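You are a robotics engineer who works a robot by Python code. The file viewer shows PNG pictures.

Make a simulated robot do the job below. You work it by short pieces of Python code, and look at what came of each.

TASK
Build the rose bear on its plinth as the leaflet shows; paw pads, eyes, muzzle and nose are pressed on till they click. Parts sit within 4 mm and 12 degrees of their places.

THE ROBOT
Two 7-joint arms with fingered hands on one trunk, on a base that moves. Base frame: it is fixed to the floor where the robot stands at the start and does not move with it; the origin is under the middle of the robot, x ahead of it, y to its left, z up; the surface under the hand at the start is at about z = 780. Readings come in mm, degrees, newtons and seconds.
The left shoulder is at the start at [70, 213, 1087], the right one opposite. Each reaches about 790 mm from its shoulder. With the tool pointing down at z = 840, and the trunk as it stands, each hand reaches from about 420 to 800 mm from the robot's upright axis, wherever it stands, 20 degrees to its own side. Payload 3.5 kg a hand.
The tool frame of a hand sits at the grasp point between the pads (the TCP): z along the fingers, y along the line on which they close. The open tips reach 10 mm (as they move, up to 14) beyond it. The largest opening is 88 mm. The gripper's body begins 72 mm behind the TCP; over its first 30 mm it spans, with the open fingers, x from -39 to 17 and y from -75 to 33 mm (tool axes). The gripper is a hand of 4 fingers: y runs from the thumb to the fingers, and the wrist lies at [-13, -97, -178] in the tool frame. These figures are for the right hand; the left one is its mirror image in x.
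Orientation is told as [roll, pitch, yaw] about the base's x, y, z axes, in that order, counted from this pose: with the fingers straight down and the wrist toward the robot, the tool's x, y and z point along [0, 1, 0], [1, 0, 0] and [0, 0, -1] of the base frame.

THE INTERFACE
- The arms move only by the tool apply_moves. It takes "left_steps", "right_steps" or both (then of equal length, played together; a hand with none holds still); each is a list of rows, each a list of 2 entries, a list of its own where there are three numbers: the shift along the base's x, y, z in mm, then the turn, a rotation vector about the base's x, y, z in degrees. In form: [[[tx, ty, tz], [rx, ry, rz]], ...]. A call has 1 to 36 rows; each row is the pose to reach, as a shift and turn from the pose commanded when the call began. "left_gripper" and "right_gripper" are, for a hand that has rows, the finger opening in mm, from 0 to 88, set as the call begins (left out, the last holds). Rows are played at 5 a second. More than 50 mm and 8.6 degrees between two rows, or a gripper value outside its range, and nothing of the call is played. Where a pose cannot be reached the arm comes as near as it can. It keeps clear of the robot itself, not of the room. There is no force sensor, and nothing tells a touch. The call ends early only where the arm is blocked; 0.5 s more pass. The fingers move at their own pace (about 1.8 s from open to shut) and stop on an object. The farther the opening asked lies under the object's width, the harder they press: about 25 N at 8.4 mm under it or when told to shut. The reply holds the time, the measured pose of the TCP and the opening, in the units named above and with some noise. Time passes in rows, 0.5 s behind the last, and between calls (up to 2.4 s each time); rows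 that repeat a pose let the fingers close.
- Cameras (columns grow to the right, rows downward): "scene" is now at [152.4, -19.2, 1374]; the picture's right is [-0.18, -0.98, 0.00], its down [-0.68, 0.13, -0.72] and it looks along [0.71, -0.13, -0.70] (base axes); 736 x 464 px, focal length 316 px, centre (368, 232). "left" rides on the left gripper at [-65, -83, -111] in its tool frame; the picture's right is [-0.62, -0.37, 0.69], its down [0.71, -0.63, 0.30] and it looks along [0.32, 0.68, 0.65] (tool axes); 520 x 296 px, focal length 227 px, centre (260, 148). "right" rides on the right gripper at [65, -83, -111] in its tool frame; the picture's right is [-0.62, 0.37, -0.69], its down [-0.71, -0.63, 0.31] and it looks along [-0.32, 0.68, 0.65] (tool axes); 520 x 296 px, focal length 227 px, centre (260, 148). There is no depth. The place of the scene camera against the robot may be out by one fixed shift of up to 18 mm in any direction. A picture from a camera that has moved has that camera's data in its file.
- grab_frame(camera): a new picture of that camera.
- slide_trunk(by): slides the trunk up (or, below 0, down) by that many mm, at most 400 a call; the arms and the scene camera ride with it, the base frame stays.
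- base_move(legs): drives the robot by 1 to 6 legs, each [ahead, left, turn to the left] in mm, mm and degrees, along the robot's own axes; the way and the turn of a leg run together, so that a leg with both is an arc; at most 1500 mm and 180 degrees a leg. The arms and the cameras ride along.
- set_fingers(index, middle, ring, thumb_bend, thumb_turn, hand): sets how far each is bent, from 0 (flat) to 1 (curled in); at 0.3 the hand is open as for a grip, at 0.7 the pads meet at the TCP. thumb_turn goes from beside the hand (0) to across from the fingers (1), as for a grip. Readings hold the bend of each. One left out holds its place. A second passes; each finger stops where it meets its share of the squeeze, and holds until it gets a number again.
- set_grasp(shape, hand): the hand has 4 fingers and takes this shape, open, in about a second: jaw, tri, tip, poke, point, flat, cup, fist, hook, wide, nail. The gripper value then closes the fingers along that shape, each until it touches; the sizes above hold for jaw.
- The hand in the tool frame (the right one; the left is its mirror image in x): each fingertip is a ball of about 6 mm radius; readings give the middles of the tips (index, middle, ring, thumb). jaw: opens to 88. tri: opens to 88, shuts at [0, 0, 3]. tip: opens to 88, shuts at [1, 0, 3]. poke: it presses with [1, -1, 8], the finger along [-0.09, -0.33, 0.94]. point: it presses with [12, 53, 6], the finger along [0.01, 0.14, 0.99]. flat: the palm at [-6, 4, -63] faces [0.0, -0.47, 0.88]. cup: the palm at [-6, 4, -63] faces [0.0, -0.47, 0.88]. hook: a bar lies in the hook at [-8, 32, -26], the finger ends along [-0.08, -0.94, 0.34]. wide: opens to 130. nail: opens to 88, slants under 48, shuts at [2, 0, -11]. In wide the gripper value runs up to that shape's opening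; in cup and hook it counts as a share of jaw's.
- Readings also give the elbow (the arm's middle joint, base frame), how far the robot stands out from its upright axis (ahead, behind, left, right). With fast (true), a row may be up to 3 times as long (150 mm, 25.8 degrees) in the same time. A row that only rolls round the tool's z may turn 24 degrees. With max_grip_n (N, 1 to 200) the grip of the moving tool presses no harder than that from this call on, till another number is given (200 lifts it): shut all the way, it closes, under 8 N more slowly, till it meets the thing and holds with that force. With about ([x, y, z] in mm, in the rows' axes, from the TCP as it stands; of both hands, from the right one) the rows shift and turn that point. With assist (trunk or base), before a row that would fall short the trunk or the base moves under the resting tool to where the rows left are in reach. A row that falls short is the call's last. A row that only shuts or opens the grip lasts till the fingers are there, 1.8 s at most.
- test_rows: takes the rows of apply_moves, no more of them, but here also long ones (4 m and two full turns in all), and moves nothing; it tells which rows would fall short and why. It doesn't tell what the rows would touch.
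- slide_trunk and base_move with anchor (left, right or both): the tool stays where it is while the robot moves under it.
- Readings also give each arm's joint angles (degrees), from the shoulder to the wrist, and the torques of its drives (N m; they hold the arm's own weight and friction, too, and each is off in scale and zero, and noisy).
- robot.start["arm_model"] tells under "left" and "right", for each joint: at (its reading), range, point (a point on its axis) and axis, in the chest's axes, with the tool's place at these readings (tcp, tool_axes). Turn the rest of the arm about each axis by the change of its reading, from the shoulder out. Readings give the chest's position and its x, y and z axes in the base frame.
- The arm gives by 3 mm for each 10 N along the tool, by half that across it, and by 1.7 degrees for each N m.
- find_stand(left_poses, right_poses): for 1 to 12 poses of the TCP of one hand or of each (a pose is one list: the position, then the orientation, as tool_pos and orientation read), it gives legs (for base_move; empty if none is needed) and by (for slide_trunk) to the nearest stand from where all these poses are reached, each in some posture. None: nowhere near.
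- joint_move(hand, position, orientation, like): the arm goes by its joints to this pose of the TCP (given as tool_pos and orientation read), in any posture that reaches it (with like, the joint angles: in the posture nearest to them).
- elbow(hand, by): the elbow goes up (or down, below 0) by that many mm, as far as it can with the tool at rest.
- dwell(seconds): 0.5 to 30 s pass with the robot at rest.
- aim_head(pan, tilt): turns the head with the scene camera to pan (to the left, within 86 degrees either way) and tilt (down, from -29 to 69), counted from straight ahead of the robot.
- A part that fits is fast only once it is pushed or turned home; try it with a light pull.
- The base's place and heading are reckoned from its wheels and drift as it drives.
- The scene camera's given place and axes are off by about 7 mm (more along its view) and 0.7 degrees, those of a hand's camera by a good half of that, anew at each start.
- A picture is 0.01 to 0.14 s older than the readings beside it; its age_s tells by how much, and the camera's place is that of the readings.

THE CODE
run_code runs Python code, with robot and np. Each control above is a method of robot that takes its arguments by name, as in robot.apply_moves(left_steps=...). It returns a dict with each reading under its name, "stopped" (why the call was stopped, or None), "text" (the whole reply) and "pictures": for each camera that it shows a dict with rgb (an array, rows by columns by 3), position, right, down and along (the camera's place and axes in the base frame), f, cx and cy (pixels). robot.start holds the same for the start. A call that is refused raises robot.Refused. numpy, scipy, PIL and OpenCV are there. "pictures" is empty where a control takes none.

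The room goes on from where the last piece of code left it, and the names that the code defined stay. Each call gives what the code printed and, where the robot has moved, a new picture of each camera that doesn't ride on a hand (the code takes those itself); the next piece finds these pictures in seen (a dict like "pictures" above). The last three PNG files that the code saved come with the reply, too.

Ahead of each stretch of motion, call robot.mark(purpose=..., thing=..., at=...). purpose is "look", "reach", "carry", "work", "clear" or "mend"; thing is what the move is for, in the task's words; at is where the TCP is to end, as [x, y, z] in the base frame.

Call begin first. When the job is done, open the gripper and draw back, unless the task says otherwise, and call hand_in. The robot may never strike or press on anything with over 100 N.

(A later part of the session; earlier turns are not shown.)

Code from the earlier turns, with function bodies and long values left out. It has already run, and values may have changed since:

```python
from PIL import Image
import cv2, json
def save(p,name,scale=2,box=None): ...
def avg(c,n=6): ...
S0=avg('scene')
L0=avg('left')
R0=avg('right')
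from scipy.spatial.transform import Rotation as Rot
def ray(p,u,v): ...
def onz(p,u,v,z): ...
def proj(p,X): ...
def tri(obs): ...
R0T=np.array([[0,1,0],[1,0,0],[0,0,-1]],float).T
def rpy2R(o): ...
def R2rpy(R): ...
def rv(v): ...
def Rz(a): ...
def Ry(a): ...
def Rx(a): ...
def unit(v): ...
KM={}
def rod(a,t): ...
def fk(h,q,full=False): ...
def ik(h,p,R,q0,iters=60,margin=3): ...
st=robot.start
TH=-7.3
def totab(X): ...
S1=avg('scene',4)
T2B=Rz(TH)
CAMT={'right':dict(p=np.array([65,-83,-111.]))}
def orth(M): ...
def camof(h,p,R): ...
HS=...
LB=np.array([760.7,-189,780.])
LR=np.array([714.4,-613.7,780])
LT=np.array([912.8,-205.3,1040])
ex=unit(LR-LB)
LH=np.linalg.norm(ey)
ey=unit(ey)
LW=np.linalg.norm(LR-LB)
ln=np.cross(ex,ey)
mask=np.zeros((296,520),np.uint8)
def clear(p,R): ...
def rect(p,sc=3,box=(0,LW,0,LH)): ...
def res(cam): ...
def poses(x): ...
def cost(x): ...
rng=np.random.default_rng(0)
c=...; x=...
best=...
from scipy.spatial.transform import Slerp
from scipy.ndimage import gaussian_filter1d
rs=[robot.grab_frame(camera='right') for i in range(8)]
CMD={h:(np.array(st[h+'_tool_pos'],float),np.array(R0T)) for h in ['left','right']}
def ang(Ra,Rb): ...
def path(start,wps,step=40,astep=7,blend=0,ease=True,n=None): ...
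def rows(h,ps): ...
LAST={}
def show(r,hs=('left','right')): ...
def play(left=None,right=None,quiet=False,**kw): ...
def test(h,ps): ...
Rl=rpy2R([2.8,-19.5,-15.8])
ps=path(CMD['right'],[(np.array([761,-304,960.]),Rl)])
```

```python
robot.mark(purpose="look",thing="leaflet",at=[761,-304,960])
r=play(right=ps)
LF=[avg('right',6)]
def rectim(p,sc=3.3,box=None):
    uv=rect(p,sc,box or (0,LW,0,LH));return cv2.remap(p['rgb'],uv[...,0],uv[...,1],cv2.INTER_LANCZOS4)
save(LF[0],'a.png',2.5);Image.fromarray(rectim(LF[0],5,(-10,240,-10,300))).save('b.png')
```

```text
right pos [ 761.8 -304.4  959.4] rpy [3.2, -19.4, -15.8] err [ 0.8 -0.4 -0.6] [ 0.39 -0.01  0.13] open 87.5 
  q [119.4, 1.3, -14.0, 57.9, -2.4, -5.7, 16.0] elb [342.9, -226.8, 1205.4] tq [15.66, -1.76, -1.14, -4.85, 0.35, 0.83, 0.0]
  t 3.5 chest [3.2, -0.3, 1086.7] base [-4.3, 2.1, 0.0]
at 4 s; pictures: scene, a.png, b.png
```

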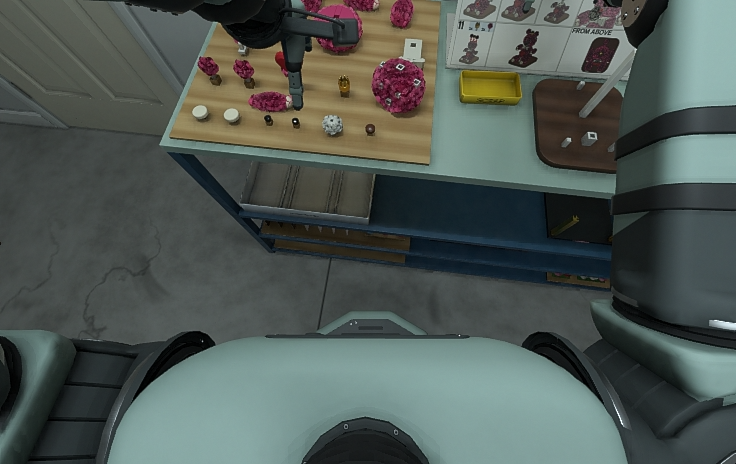

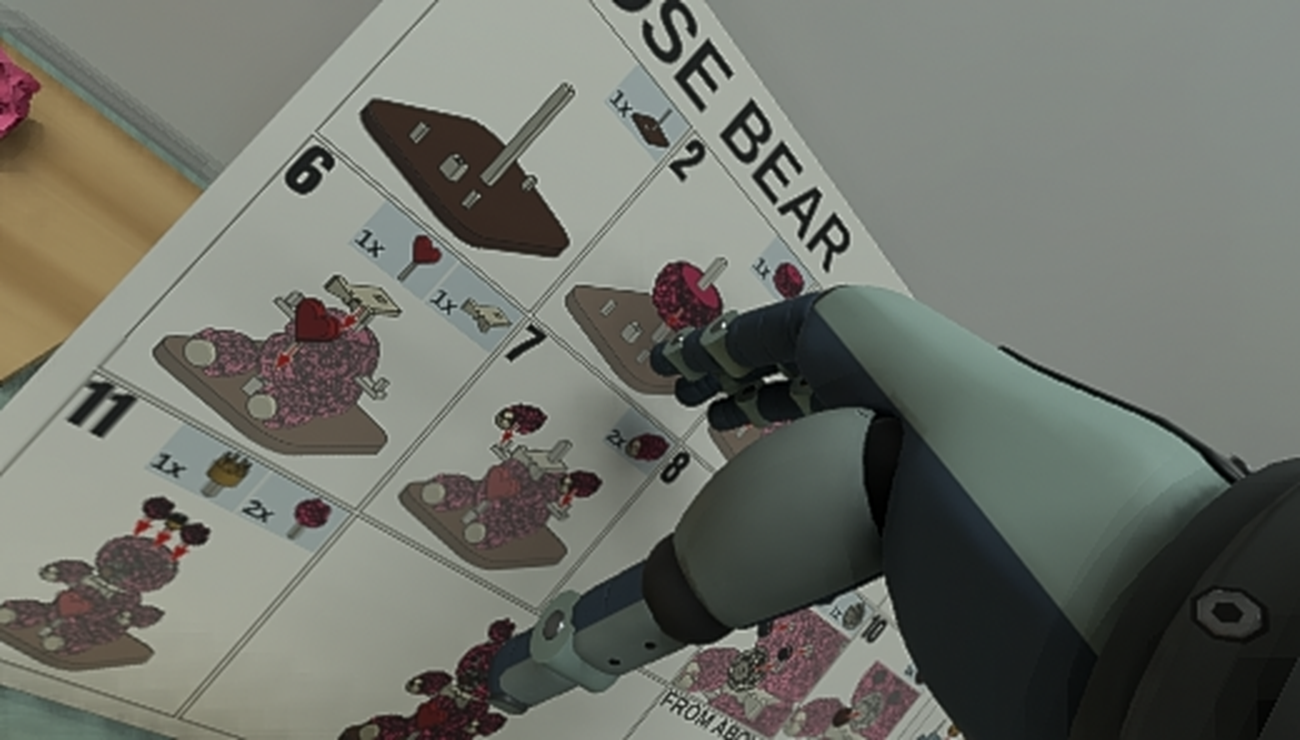

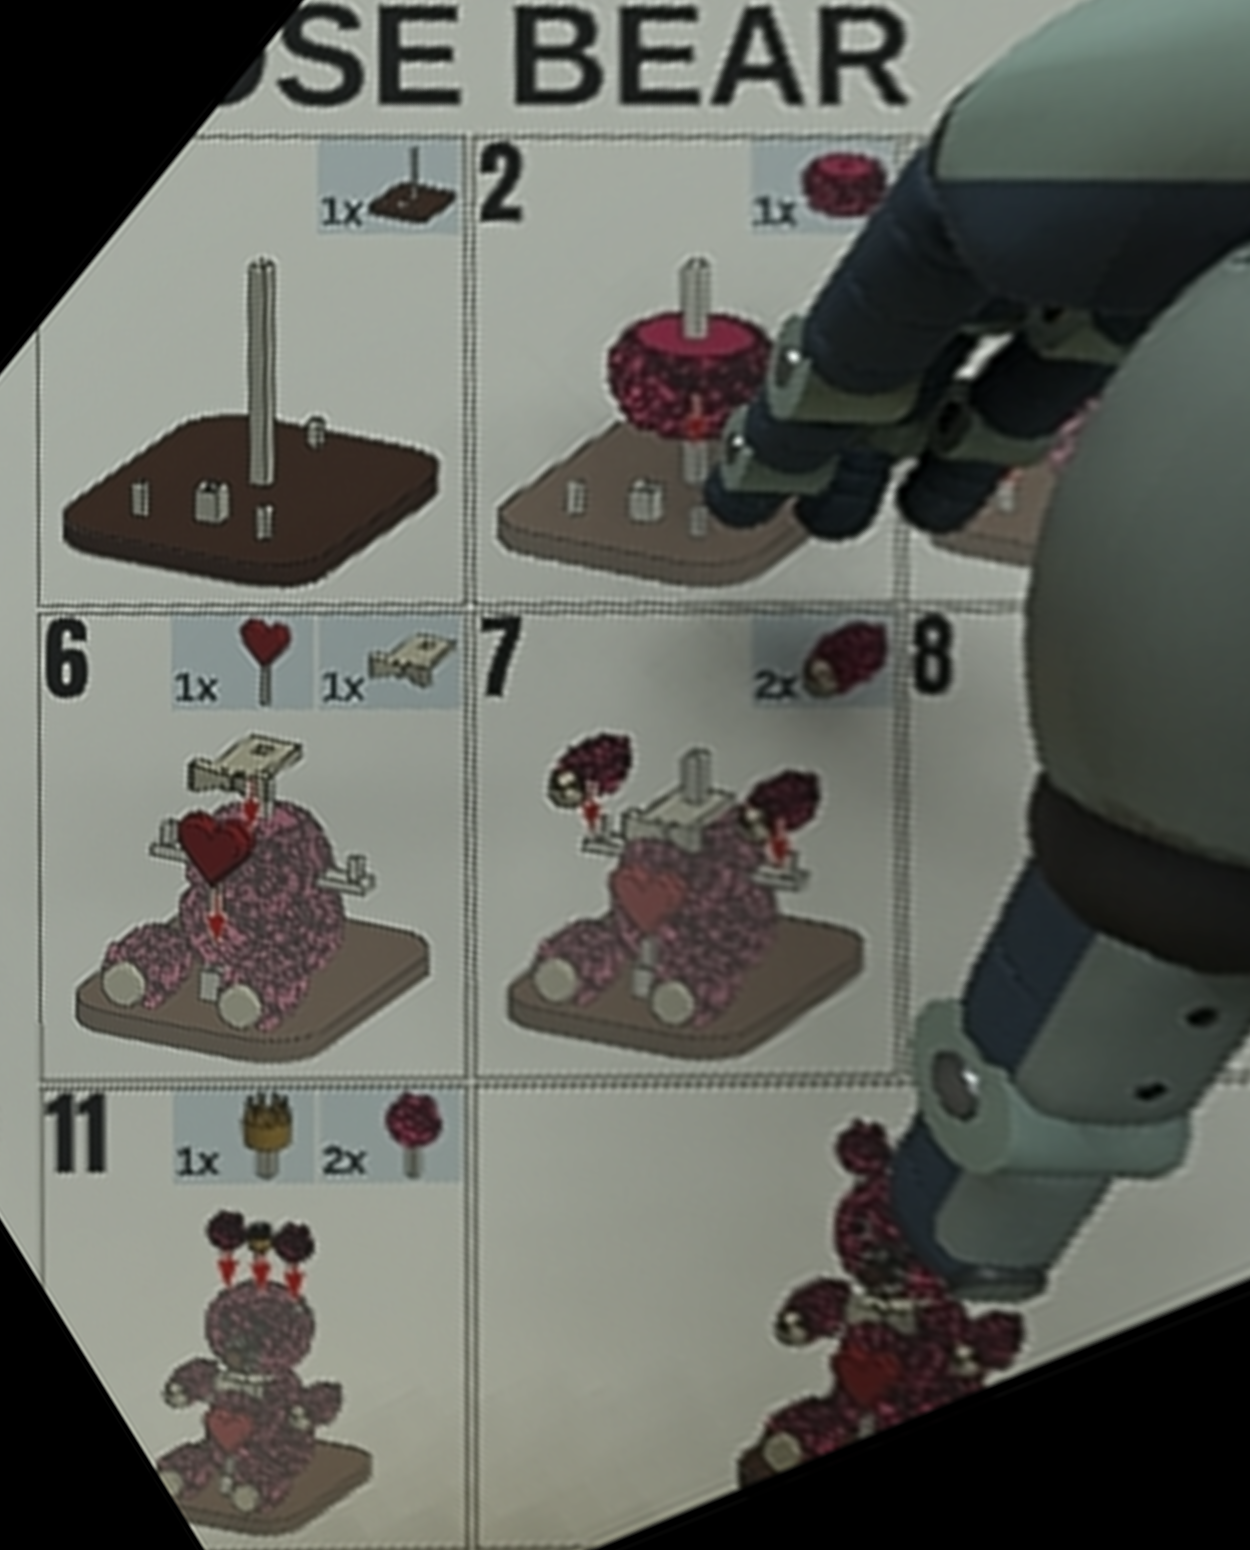

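```python
robot.mark(purpose="look",thing="leaflet",at=[745,-444,960])
r=play(right=path(CMD['right'],[(np.array([745,-444,960.]),Rl)]))
LF.append(avg('right',6))
save(LF[1],'a.png',2.5);Image.fromarray(rectim(LF[1],5,(110,380,-10,290))).save('b.png')
```

```text
right pos [ 743.3 -445.1  961.4] rpy [3.2, -19.5, -15.8] err [-1.7 -1.1  1.4] [ 0.36 -0.1   0.13] open 87.5 
  q [116.0, 18.1, -18.5, 47.2, -14.5, -9.7, 7.4] elb [330.9, -314.3, 1180.5] tq [14.79, -3.86, -0.83, -4.91, 0.23, 0.81, -0.03]
  t 5.9 chest [3.5, -0.9, 1087.3] base [-4.3, 2.1, 0.0]
at 6 s; pictures: scene, a.png, b.png
```

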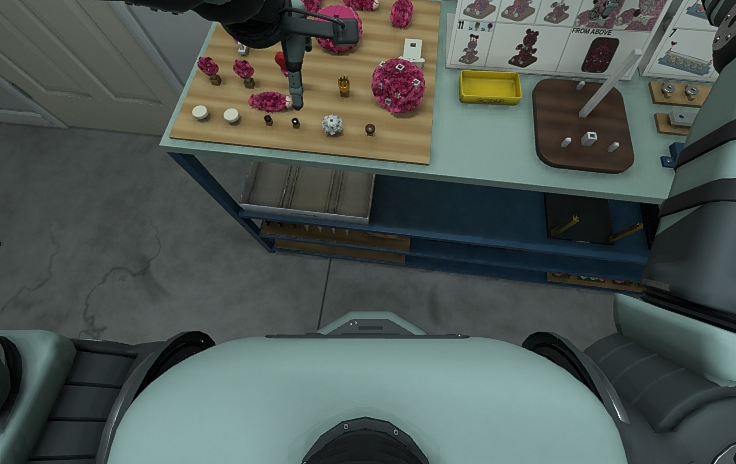

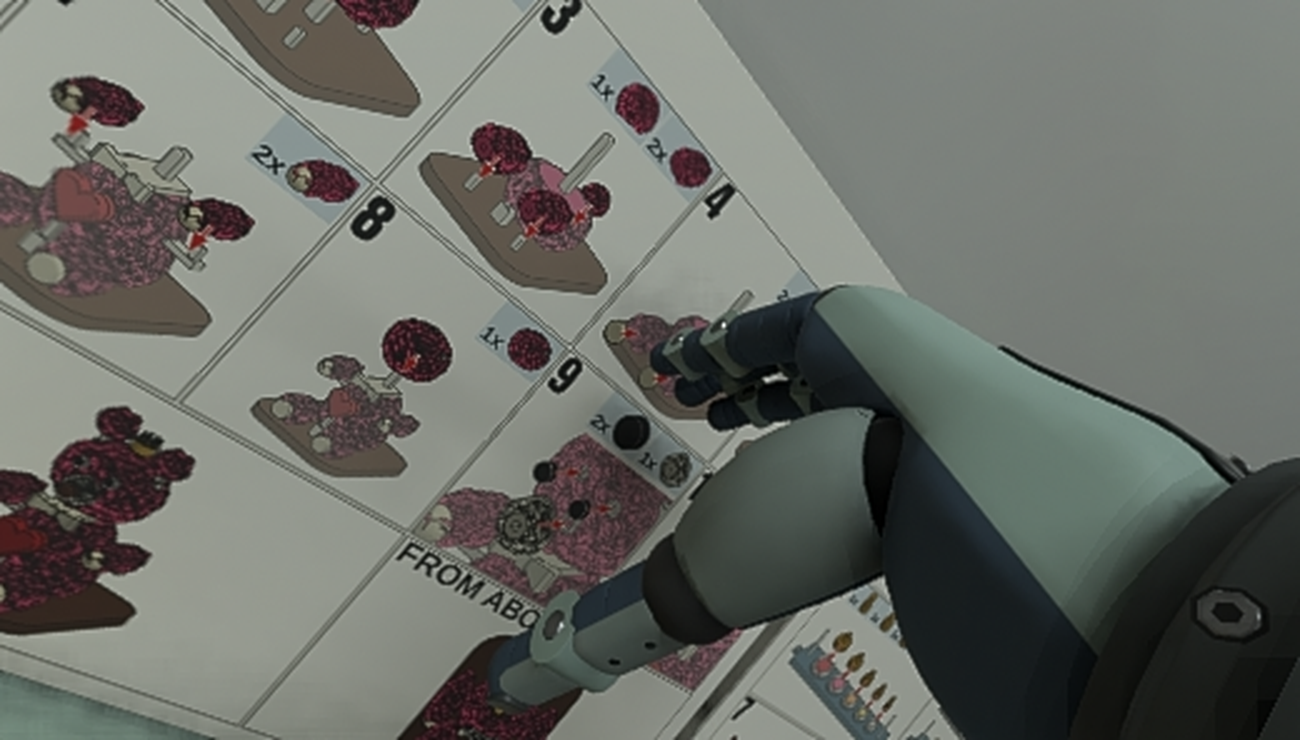

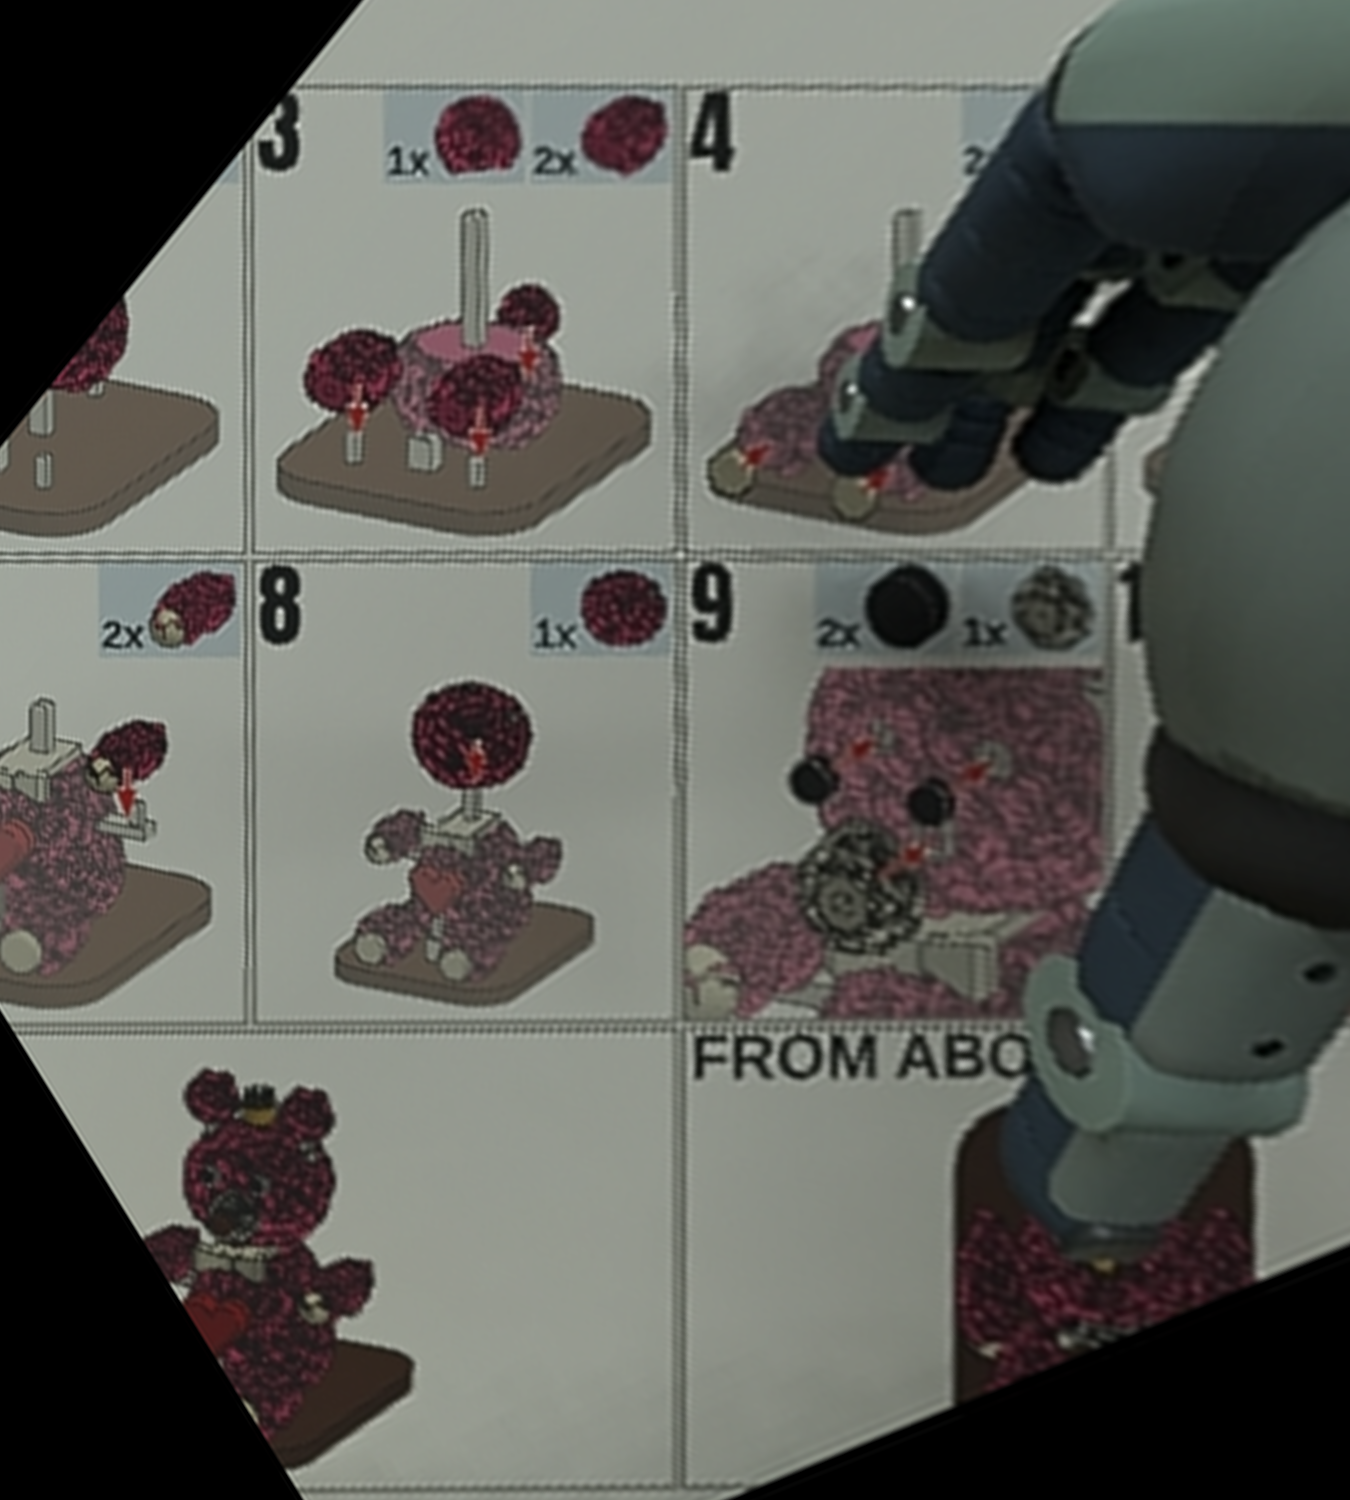

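```python
q0=np.array(LAST['right_joint angles']);ch=np.array(LAST['chest position'])
def cost(x):
    p=x[3:];R=rpy2R(x[:3]);d=clear(p,R);c=sum(max(0,35-k) for k in d)*0.05
    w=p+R@np.array([-13,-97,-178.]);c+=max(0,np.linalg.norm(w-ch-[67.5,-212.4,0])-572)*0.05
    b=res(camof('right',p,R))
    return c-np.mean(np.sqrt(np.minimum(b[3:-2,25:-2],1.6)))+3e-5*np.sum((x[:3]-[2.8,-19.5,-15.8])**2)
x=np.array([3,-20,-30,715,-545,965.]);c=cost(x)
for it in range(2500):
    y=x+rng.normal(size=6)*np.r_[[3]*3,[10]*3]*(rng.random(6)<0.5);cy=cost(y)
    if cy<c:x,c=y,cy
print(x,c,clear(x[3:],rpy2R(x[:3])));print(res(camof('right',x[3:],rpy2R(x[:3])))[3::3,22::2].round(1))
ps=path(CMD['right'],[(x[3:],rpy2R(x[:3]))]);print(len(ps),test('right',ps),min(min(clear(*k)) for k in ps))
```

```text
[   9.26  -25.22  -29.19  725.23 -545.94  965.47] -1.0265643760589451 (np.float64(55.804604733078), np.float64(61.14358915917545), np.float64(120.26811298168627))
[[0.  0.  0.  1.2 1.1 1.1 1.  0.9 0.9 0.8 0.8]
 [0.  0.  1.4 1.3 1.2 1.1 1.  0.9 0.9 0.8 0.8]
 [1.7 1.6 1.4 1.3 1.2 1.1 1.  0.9 0.9 0.8 0. ]
 [1.8 1.6 1.5 1.3 1.2 1.1 1.  1.  0.9 0.8 0.8]
 [1.8 1.6 1.5 1.4 1.2 1.1 1.1 1.  0.9 0.9 0.8]
 [0.  1.7 1.5 1.4 1.3 1.2 1.1 1.  0.9 0.9 0.8]
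 [0.  1.7 1.6 1.4 1.3 1.2 1.1 1.  0.9 0.9 0.8]
 [0.  0.  1.6 1.5 1.3 1.2 1.1 1.  1.  0.9 0. ]
 [0.  0.  0.  1.4 1.3 1.2 1.1 1.1 1.  0.9 0.9]
 [0.  0.  0.  0.  0.  0.  0.  0.  0.  0.  0. ]]
5 every row is in reach
right fingertips at the last pose, as now bent (base frame): [[766.0, -563.0, 986.0], [762.0, -576.0, 983.0], [755.0, -589.0, 984.0], [686.0, -524.0, 944.0]] 42.14694811267234
at 6 s; pictures: scene
```

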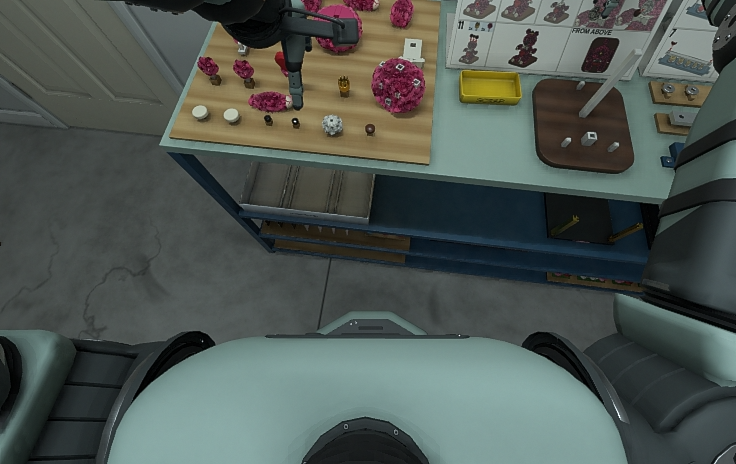

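```python
robot.mark(purpose="look",thing="leaflet",at=x[3:].round().tolist())
r=play(right=ps)
LF.append(avg('right',6))
save(LF[2],'a.png',2.5);Image.fromarray(rectim(LF[2],5.5,(230,440,-10,280))).save('b.png')
```

```text
right pos [ 726.  -547.4  966.6] rpy [9.4, -25.1, -29.1] err [ 0.77 -1.46  1.13] [0.17 0.04 0.15] open 87.5 
  q [113.2, 28.0, -17.2, 41.4, -12.6, -5.6, 10.5] elb [317.0, -358.3, 1166.3] tq [14.23, -4.9, -0.32, -5.81, 0.09, 0.77, 0.02]
  t 7.3 chest [4.4, -0.9, 1086.8] base [-4.3, 2.1, 0.0]
at 7 s; pictures: scene, a.png, b.png
```

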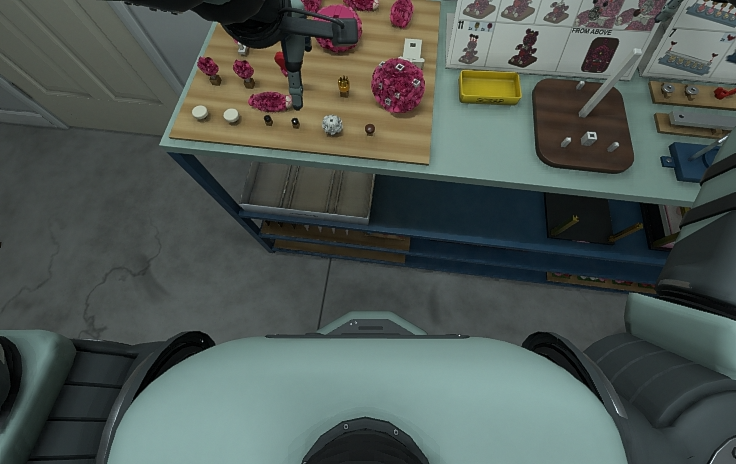

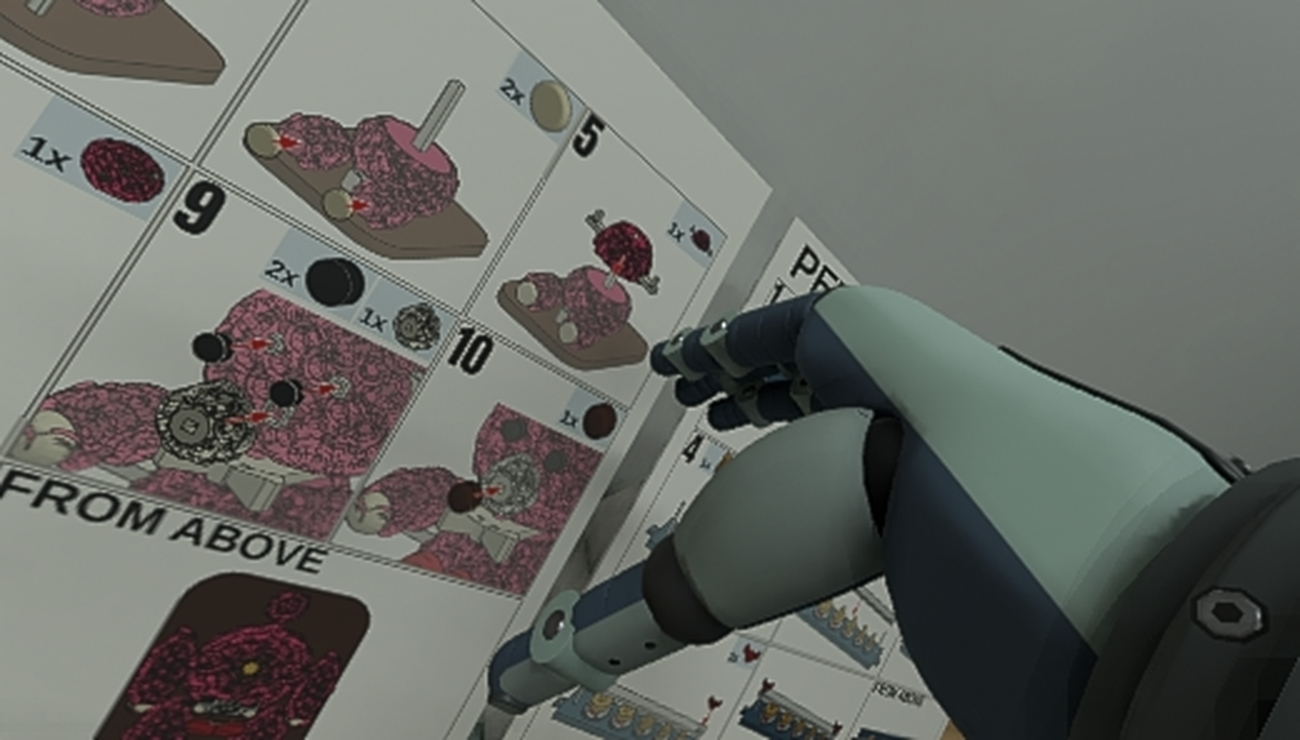

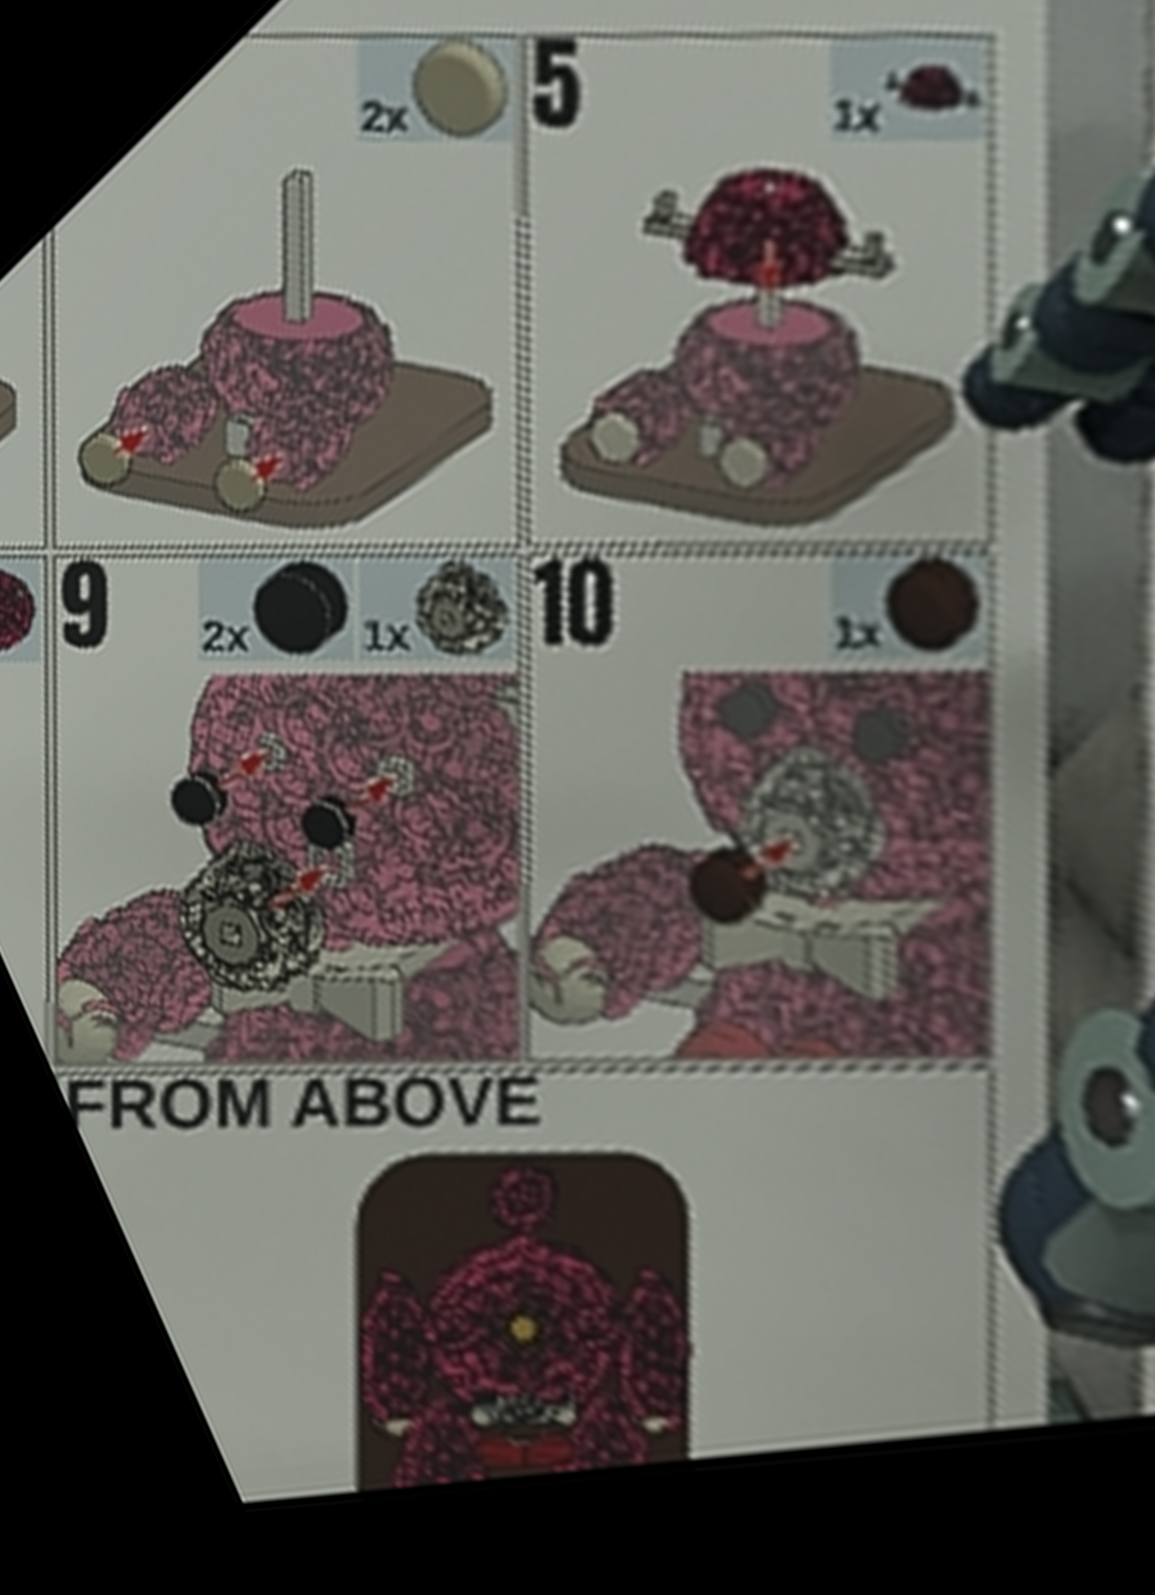

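```python
def toolof(h,pc):
    M=orth(np.array([pc['right'],pc['down'],pc['along']]).T);R=M@CAMT[h]['R'].T
    return np.array(pc['position'])-R@CAMT[h]['p'],R
for pc,(p,R) in zip([R0]+LF,[(np.array(st['right_tool_pos']),R0T),(np.array([761,-304,960.]),Rl),(np.array([745,-444,960.]),Rl),CMD['right']]):
    a,b=toolof('right',pc);print(a-p,Rot.from_matrix(b@R.T).as_rotvec(degrees=True))
S2=avg('scene',8)
save(S2,'a.png',5,(160,0,450,170));save(S2,'b.png',8,(510,30,670,185))
```

```text
[ 0.41 -0.39  1.17] [-0.1  0.1  0. ]
[0.87 0.11 2.04] [ 0.12  0.22 -0.09]
[-1.26  0.08  3.12] [ 0.11 -0.05 -0.09]
[ 0.14 -0.36  3.02] [-0.02  0.17 -0.13]
at 7 s; pictures: a.png, b.png
```

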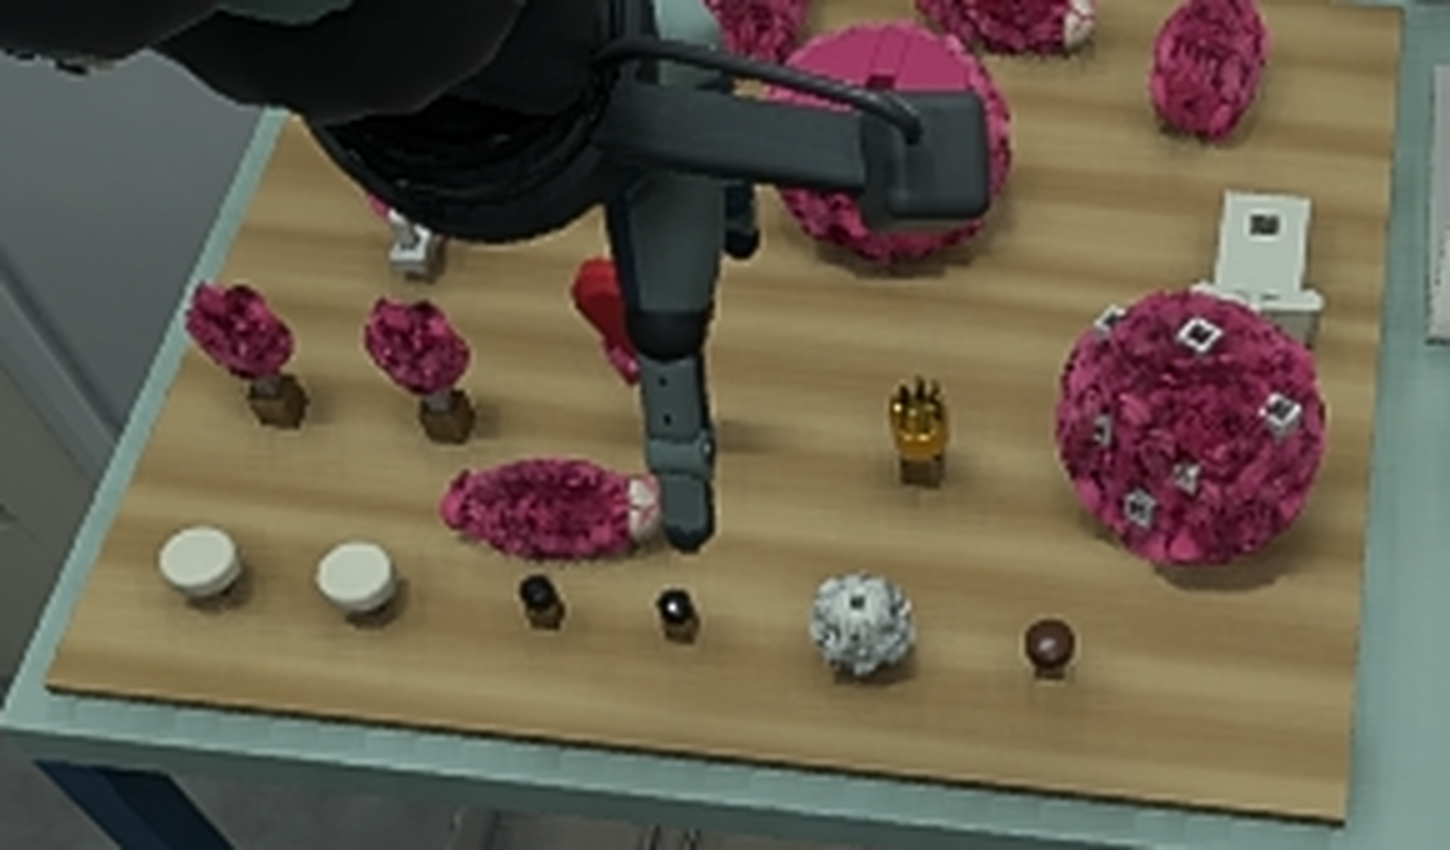

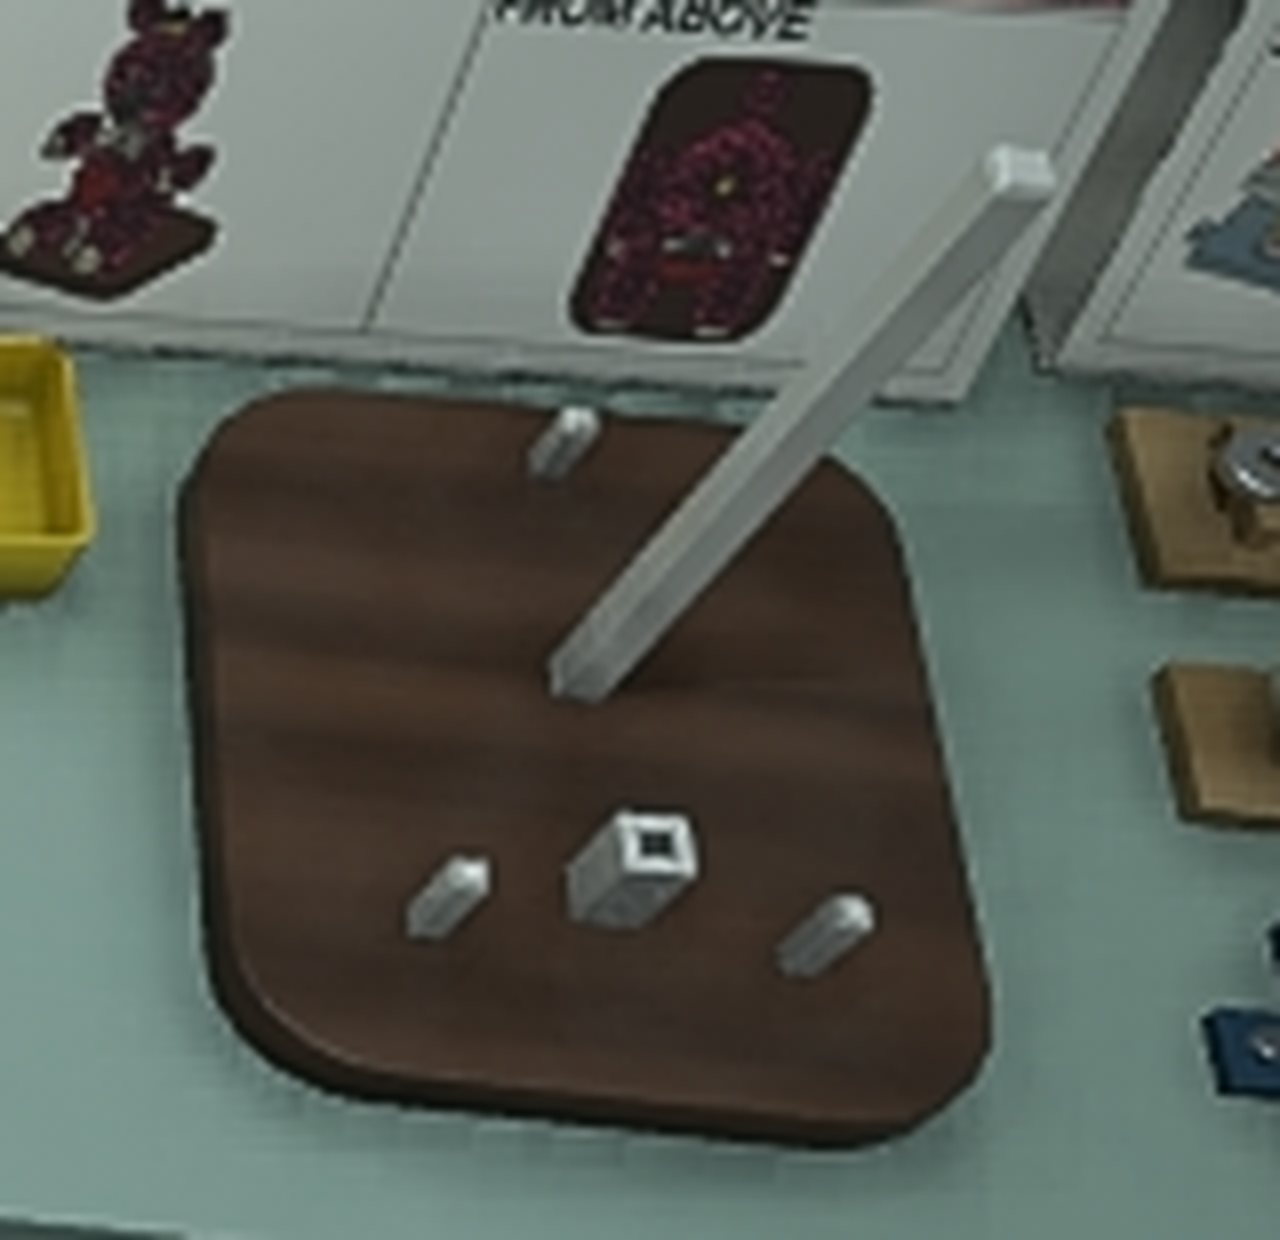

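```python
def height(p,u,v,XY):
    o,d=ray(p,u,v);t=((np.array(XY[:2])-o[:2])@d[:2])/(d[:2]@d[:2]);X=o+t*d;return X[2],np.linalg.norm(X[:2]-XY[:2])
b=onz(S0,615.5,276,795);print('blue post',totab(b),height(S0,632,257,b))
for n,(u,v,z) in dict(bluetab=(591,280,785),bluetab2=(594,288,785),blueFL=(612,295,790),blueBL=(592,266,795),boardFL=(578,258,783),boardBL=(569,243,783),bar=(582,247,795),plFR=(568,292,795),plFL=(487,292,795),plBL=(466,232,795),trayFR=(457,247,805),trayFL=(405,251,805)).items():
    print(n,totab(onz(S0,u,v,z)))
for n,(a,b) in dict(post=((580,685),(1020,168)),pegL=((427,925),(472,870)),pegR=((799,962),(853,905)),sock=((610,900),(657,843)),tail=((546,468),(580,418))).items():
    B=onz(S2,510+a[0]/8,30+a[1]/8,795);print(n,totab(B),height(S2,510+b[0]/8,30+b[1]/8,B))
save(S0,'a.png',6,(540,195,736,315))
```

```text
blue post [ 572.19 -594.61  795.  ] (np.float64(860.7479011994809), np.float64(0.1911146280824258))
bluetab [ 571.47 -541.06  785.  ]
bluetab2 [ 549.27 -535.15  785.  ]
blueFL [ 525.47 -559.48  790.  ]
blueBL [ 604.18 -557.48  795.  ]
boardFL [ 640.37 -548.94  783.  ]
boardBL [ 691.77 -553.18  783.  ]
bar [ 665.41 -567.35  795.  ]
plFR [ 535.51 -462.82  795.  ]
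plFL [ 545.86 -284.85  795.  ]
plBL [ 735.62 -291.93  795.  ]
trayFR [ 674.46 -249.81  805.  ]
trayFL [ 668.63 -119.9   805.  ]
post [ 648.76 -381.89  795.  ] (np.float64(947.6646312238365), np.float64(3.6547005116149855))
pegL [ 565.21 -334.    795.  ] (np.float64(816.1852891055631), np.float64(1.127998378508469))
pegR [ 565.47 -426.94  795.  ] (np.float64(816.1917692924118), np.float64(2.0662589520453407))
sock [ 578.94 -381.48  795.  ] (np.float64(815.9237496541058), np.float64(1.9591797549690377))
tail [ 724.73 -381.31  795.  ] (np.float64(811.6537916589808), np.float64(1.1400413651823889))
at 7 s; pictures: a.png
```

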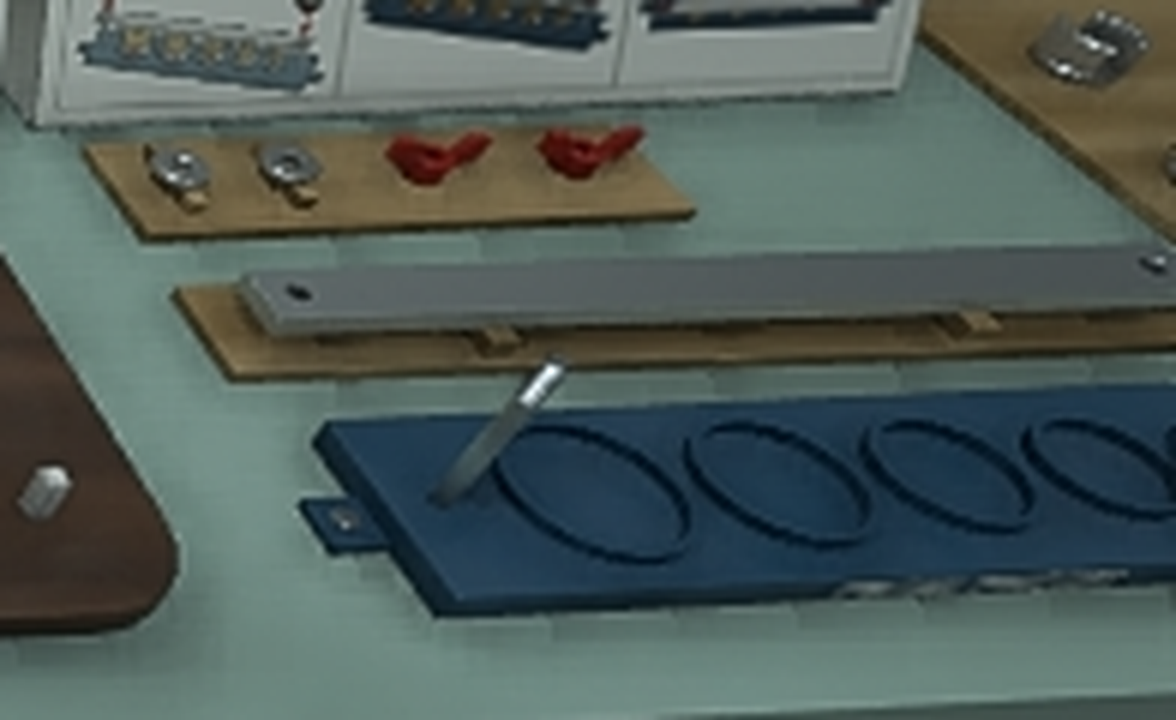

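```python
import types
W=types.SimpleNamespace(R=Rz(TH),t=np.zeros(3))   # table frame -> base frame
def tb(X): return np.asarray(X,float)@W.R.T+W.t
def bt(X): return (np.asarray(X,float)-W.t)@W.R
def TB(p,R): return tb(p),W.R@R
def BT(p,R): return bt(p),W.R.T@R
# obstacles in table frame: capsules (a,b,r) and boxes (lo,hi)
CAPS=dict(post=([652,-383,795],[652,-383,945],9),bluepost=([572,-595,795],[572,-595,860],6),
  head=([649,15,835],[649,15,836],54),belly=([819,171,815],[819,171,816],56),chest=([800,400,800],[800,400,801],60),
  heart=([660,237,800],[660,237,860],25),ear1=([660,430,800],[660,430,835],18),ear2=([660,352,800],[660,352,835],18),crown=([661,133,790],[661,133,820],10),
  legA=([915,256,808],[955,256,808],26),legC=([890,27,808],[930,27,808],26),armB=([955,105,800],[955,165,800],19),armD=([603,262,800],[603,318,800],19),
  leaf=([779,-90,780],[931,-90,1040],3))
BOXES=dict(table=([483,-1600,740],[1030,505,783]),shelf=([480,-1600,0],[1030,505,740]),plinth=([513,-470,780],[757,-296,796]),blue=([522,-1000,780],[760,-535,802]),tray=([665,-252,780],[750,-118,808]),wall=([1025,-1600,0],[1100,900,2500]))
def segd(C,a,b):
    a=np.asarray(a,float);b=np.asarray(b,float);t=np.clip((C-a)@(b-a)/((b-a)@(b-a)+1e-9),0,1);return np.linalg.norm(C-a-np.outer(t,b-a),axis=1)
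def wdist(C,r,skip=()):
    D={}
    for k,(a,b,rr) in CAPS.items():
        if k not in skip: D[k]=(segd(C,a,b)-rr-r).min()
    for k,(lo,hi) in BOXES.items():
        if k not in skip:
            q=np.maximum(np.array(lo)-C,C-np.array(hi));D[k]=(np.linalg.norm(np.maximum(q,0),axis=1)+np.minimum(q.max(1),0)-r).min()
    e=unit([152,0,260]);b=np.clip((C-[779,0,780])@e,0,302);Q=np.array([779,0,780.])+np.outer(b,e);Q[:,1]=np.clip(C[:,1],-1000,-90)
    D['leaflet']=(np.linalg.norm(C-Q,axis=1)-r).min()
    return D
def hs(h,p,R,op=88):
    H=HS.copy()
    d=(88-op)/2
    H[[0,1,2],1]-=d;H[3,1]+=d;H[[4,5],1]-=d*0.45;H[10,1]+=d*0.45
    if h=='left':H[:,0]*=-1
    return p+H[:,:3]@R.T,H[:,3]
def stand(u,v,hd,z=1086.5): return (np.array([u,v,z])+Rz(hd)@[7,-3,0],Rz(hd))
def armsph(h,q,ch):
    p,R,pts,_=fk(h,q,True);P_=pts@ch[1].T+ch[0];sh,el,w5,w6=P_[1],P_[3],P_[4],P_[5]
    C=[sh+(el-sh)*t for t in (0.3,0.55,0.8,1)]+[el+(w5-el)*t for t in (0.25,0.5,0.75,1)]+[w6]
    return np.array(C),np.array([58,58,56,58,52,50,48,48,48.])
def worst(D,n=3): return [(k,round(float(v))) for k,v in sorted(D.items(),key=lambda t:t[1])[:n]]
def iks(h,p,R,ch,n=24,seed=0):
    g=np.random.default_rng(seed);m=KM[h];out=[]
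    for i in range(n):
        q,e1,e2=ik(h,ch[1].T@(p-ch[0]),ch[1].T@R,m['lo']+(m['hi']-m['lo'])*(0.1+0.8*g.random(7)))
        if e1<0.5 and e2<0.3: out.append(q)
    return out
def marg(h,q): return np.minimum(q-KM[h]['lo'],KM[h]['hi']-q).min()
dmask=cv2.distanceTransform(np.pad(1-mask,1),cv2.DIST_L2,5)[1:-1,1:-1]
def vis(cam,X):
    X=np.atleast_2d(X);uv=proj(cam,X);z=(X-cam['position'])@cam['along']
    cu=np.clip(uv[:,0],0,519);cv_=np.clip(uv[:,1],0,295)
    m=dmask[cv_.astype(int),cu.astype(int)]-np.hypot(uv[:,0]-cu,uv[:,1]-cv_)
    return np.where(z>20,m,-500),z
def handR(yaw,pitch,roll):
    # hand axis pointing at yaw, pitched up by pitch, palm down at roll 0
    return Rz(yaw)@Ry(-pitch)@Rx(roll)@Ry(-53.13)@R0T
def obspose(x):
    R=handR(*x[3:]);return x[:3]-R@CAMT['right']['p'],R
def planobs(campos,targets,x0,keep=[],cl=25,wpos=0.02,iters=2500,op=88,skip=()):
    targets=np.array(targets,float);g=np.random.default_rng(1);x0=np.array(x0,float)
    def c(x):
        p,R=obspose(x);C,r=hs('right',p,R,op);D=wdist(C,r,skip)
        v,z=vis(camof('right',p,R),targets)
        s=sum(max(0,cl-d) for d in D.values())+np.maximum(0,22-v).sum()*0.5+wpos*np.sum((x[:3]-campos)**2)*0.1+0.002*np.sum((x[3:]-x0)**2)
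        for a,b,rr in keep: s+=max(0,-(segd(C,a,b)-rr-r).min())
        return s
    x=np.r_[campos,x0].astype(float);cx=c(x)
    for it in range(iters):
        y=x+g.normal(size=6)*[6,6,6,4,4,4]*(g.random(6)<0.5)*g.choice([0.3,1,2]);cy=c(y)
        if cy<cx:x,cx=y,cy
    p,R=obspose(x);print('obs',x,round(cx,1),worst(wdist(*hs('right',p,R,op),skip)),vis(camof('right',p,R),targets));return x
ST=stand(172,-170,-30)
tg=[[652,-383,950],[652,-383,1000],[652,-330,1000],[652,-383,795],[567,-429,816],[567,-335,816],[567,-429,900],[567,-335,900]]
xo=planobs([465,-495,850],tg,[15,15,0],keep=[([652,-383,800],[652,-383,1100],100)])
p,R=obspose(xo)
for q in sorted(iks('right',p,R,ST),key=lambda q:q[0]):
    C,r=armsph('right',q,ST);print(q.round(),round(marg('right',q)),C[3].round(),worst(wdist(C,r),2))
```

```text
obs [ 422.91 -496.02  846.98   27.76    9.14    0.01] 4.0 [('blue', 31), ('table', 33), ('plinth', 33)] (array([ 61.53,  60.  ,  35.  , 111.  , 107.2 ,  22.  ,  55.4 ,  24.  ]), array([262.41, 277.4 , 284.5 , 215.93, 135.78, 148.37, 160.97, 173.56]))
[  32.   54.  120.  105.  -10.  -21. -124.] 27 [ 117. -644.  928.] [('table', 68), ('blue', 89)]
[  43.   56.  102.  104.  -21.  -20. -119.] 40 [ 130. -659.  954.] [('table', 68), ('blue', 89)]
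[  50.   56.   92.  104.  -27.  -19. -116.] 40 [ 140. -665.  968.] [('table', 69), ('blue', 89)]
[  63.   55.   73.  103.  -39.  -17. -111.] 41 [ 160. -673.  993.] [('table', 68), ('blue', 89)]
[  63.   55.   73.  103.  -39.  -17. -111.] 41 [ 161. -673.  993.] [('table', 68), ('blue', 89)]
[  67.   54.   67.  103.  -42.  -16. -110.] 41 [ 168. -675. 1001.] [('table', 68), ('blue', 89)]
[ 91.  34.  19.  97. -79.  -0. -95.] 5 [ 267. -655. 1064.] [('table', 69), ('blue', 89)]
[ 91.  33.  18.  96. -81.   0. -95.] 3 [ 270. -653. 1066.] [('table', 68), ('blue', 89)]
at 7 s; pictures: none, as the robot has not moved
```

```python
Rret=Rz(30)@handR(25,5,0)      # robot frame (= base frame now)
pret=np.array([470,-140,1020.])
mid=(np.array([640,-500,1050.]),Slerp([0,1],Rot.from_matrix([CMD['right'][1],Rret]))(0.22).as_matrix())
ps=path(CMD['right'],[mid,(pret,Rret)],blend=1.5)
print(len(ps),test('right',ps))
for p,R in ps: print(p.round(),worst(wdist(*hs('right',*BT(p,R))),2))
Cl,rl=hs('left',*CMD['left']);Cr,rr=hs('right',pret,Rret);print((np.linalg.norm(Cl[:,None]-Cr[None],axis=2)-rl[:,None]-rr[None]).min())
print(robot.find_stand(left_poses=[[1100,300,900,0,0,40]])['text'])
```

```text
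15 every row is in reach
right fingertips at the last pose, as now bent (base frame): [[481.0, -115.0, 1061.0], [494.0, -122.0, 1061.0], [504.0, -132.0, 1063.0], [455.0, -161.0, 978.0]]
[ 711. -538.  979.] [('post', 68), ('leaflet', 70)]
[ 687. -523. 1002.] [('post', 55), ('leaflet', 105)]
[ 663. -504. 1021.] [('post', 46), ('leaflet', 137)]
[ 641. -482. 1035.] [('post', 45), ('leaflet', 165)]
[ 622. -454. 1041.] [('post', 52), ('leaflet', 189)]
[ 604. -422. 1042.] [('post', 67), ('plinth', 206)]
[ 587. -388. 1040.] [('post', 90), ('plinth', 203)]
[ 571. -354. 1038.] [('post', 117), ('plinth', 199)]
[ 554. -319. 1035.] [('post', 147), ('plinth', 197)]
[ 538. -284. 1032.] [('post', 170), ('plinth', 201)]
[ 522. -249. 1029.] [('post', 189), ('table', 198)]
[ 505. -215. 1026.] [('table', 194), ('post', 204)]
[ 489. -180. 1023.] [('table', 190), ('head', 201)]
[ 476. -152. 1021.] [('table', 187), ('head', 195)]
[ 470. -140. 1020.] [('table', 186), ('head', 193)]
160.990214045696
legs: [[675.0, 750.0, 0.0], [0.0, 0.0, -90.0]]
by: 0.0
at 7 s; pictures: scene
```

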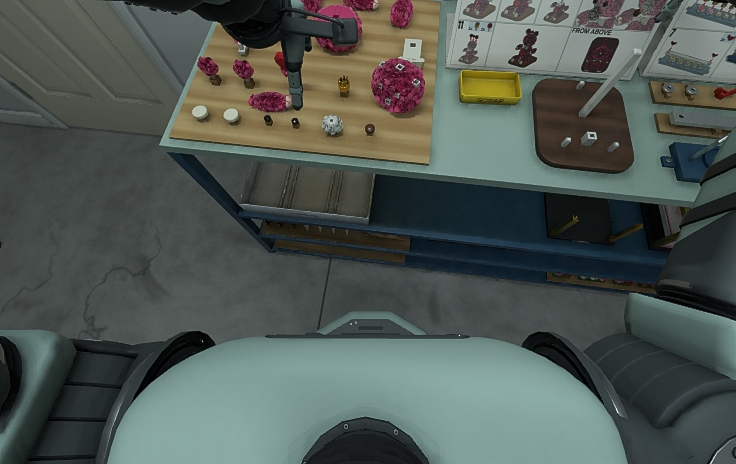

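```python
robot.mark(purpose="clear",thing="leaflet",at=pret.tolist())
r=play(right=ps)
R1=avg('right',6);save(R1,'a.png',3)
```

```text
right pos [ 469.3 -140.  1019.5] rpy [0.2, -58.1, 54.7] err [-0.7  0.  -0.5] [ 0.04  0.1  -0.13] open 87.5 
  q [139.0, 45.4, -6.6, 124.7, -68.1, -3.9, -88.0] elb [224.6, -422.6, 1220.8] tq [7.86, -5.49, 3.41, -0.36, -1.6, 0.06, -0.02]
  t 11.3 chest [3.1, -2.4, 1086.5] base [-4.3, 2.1, 0.0]
at 11 s; pictures: scene, a.png
```

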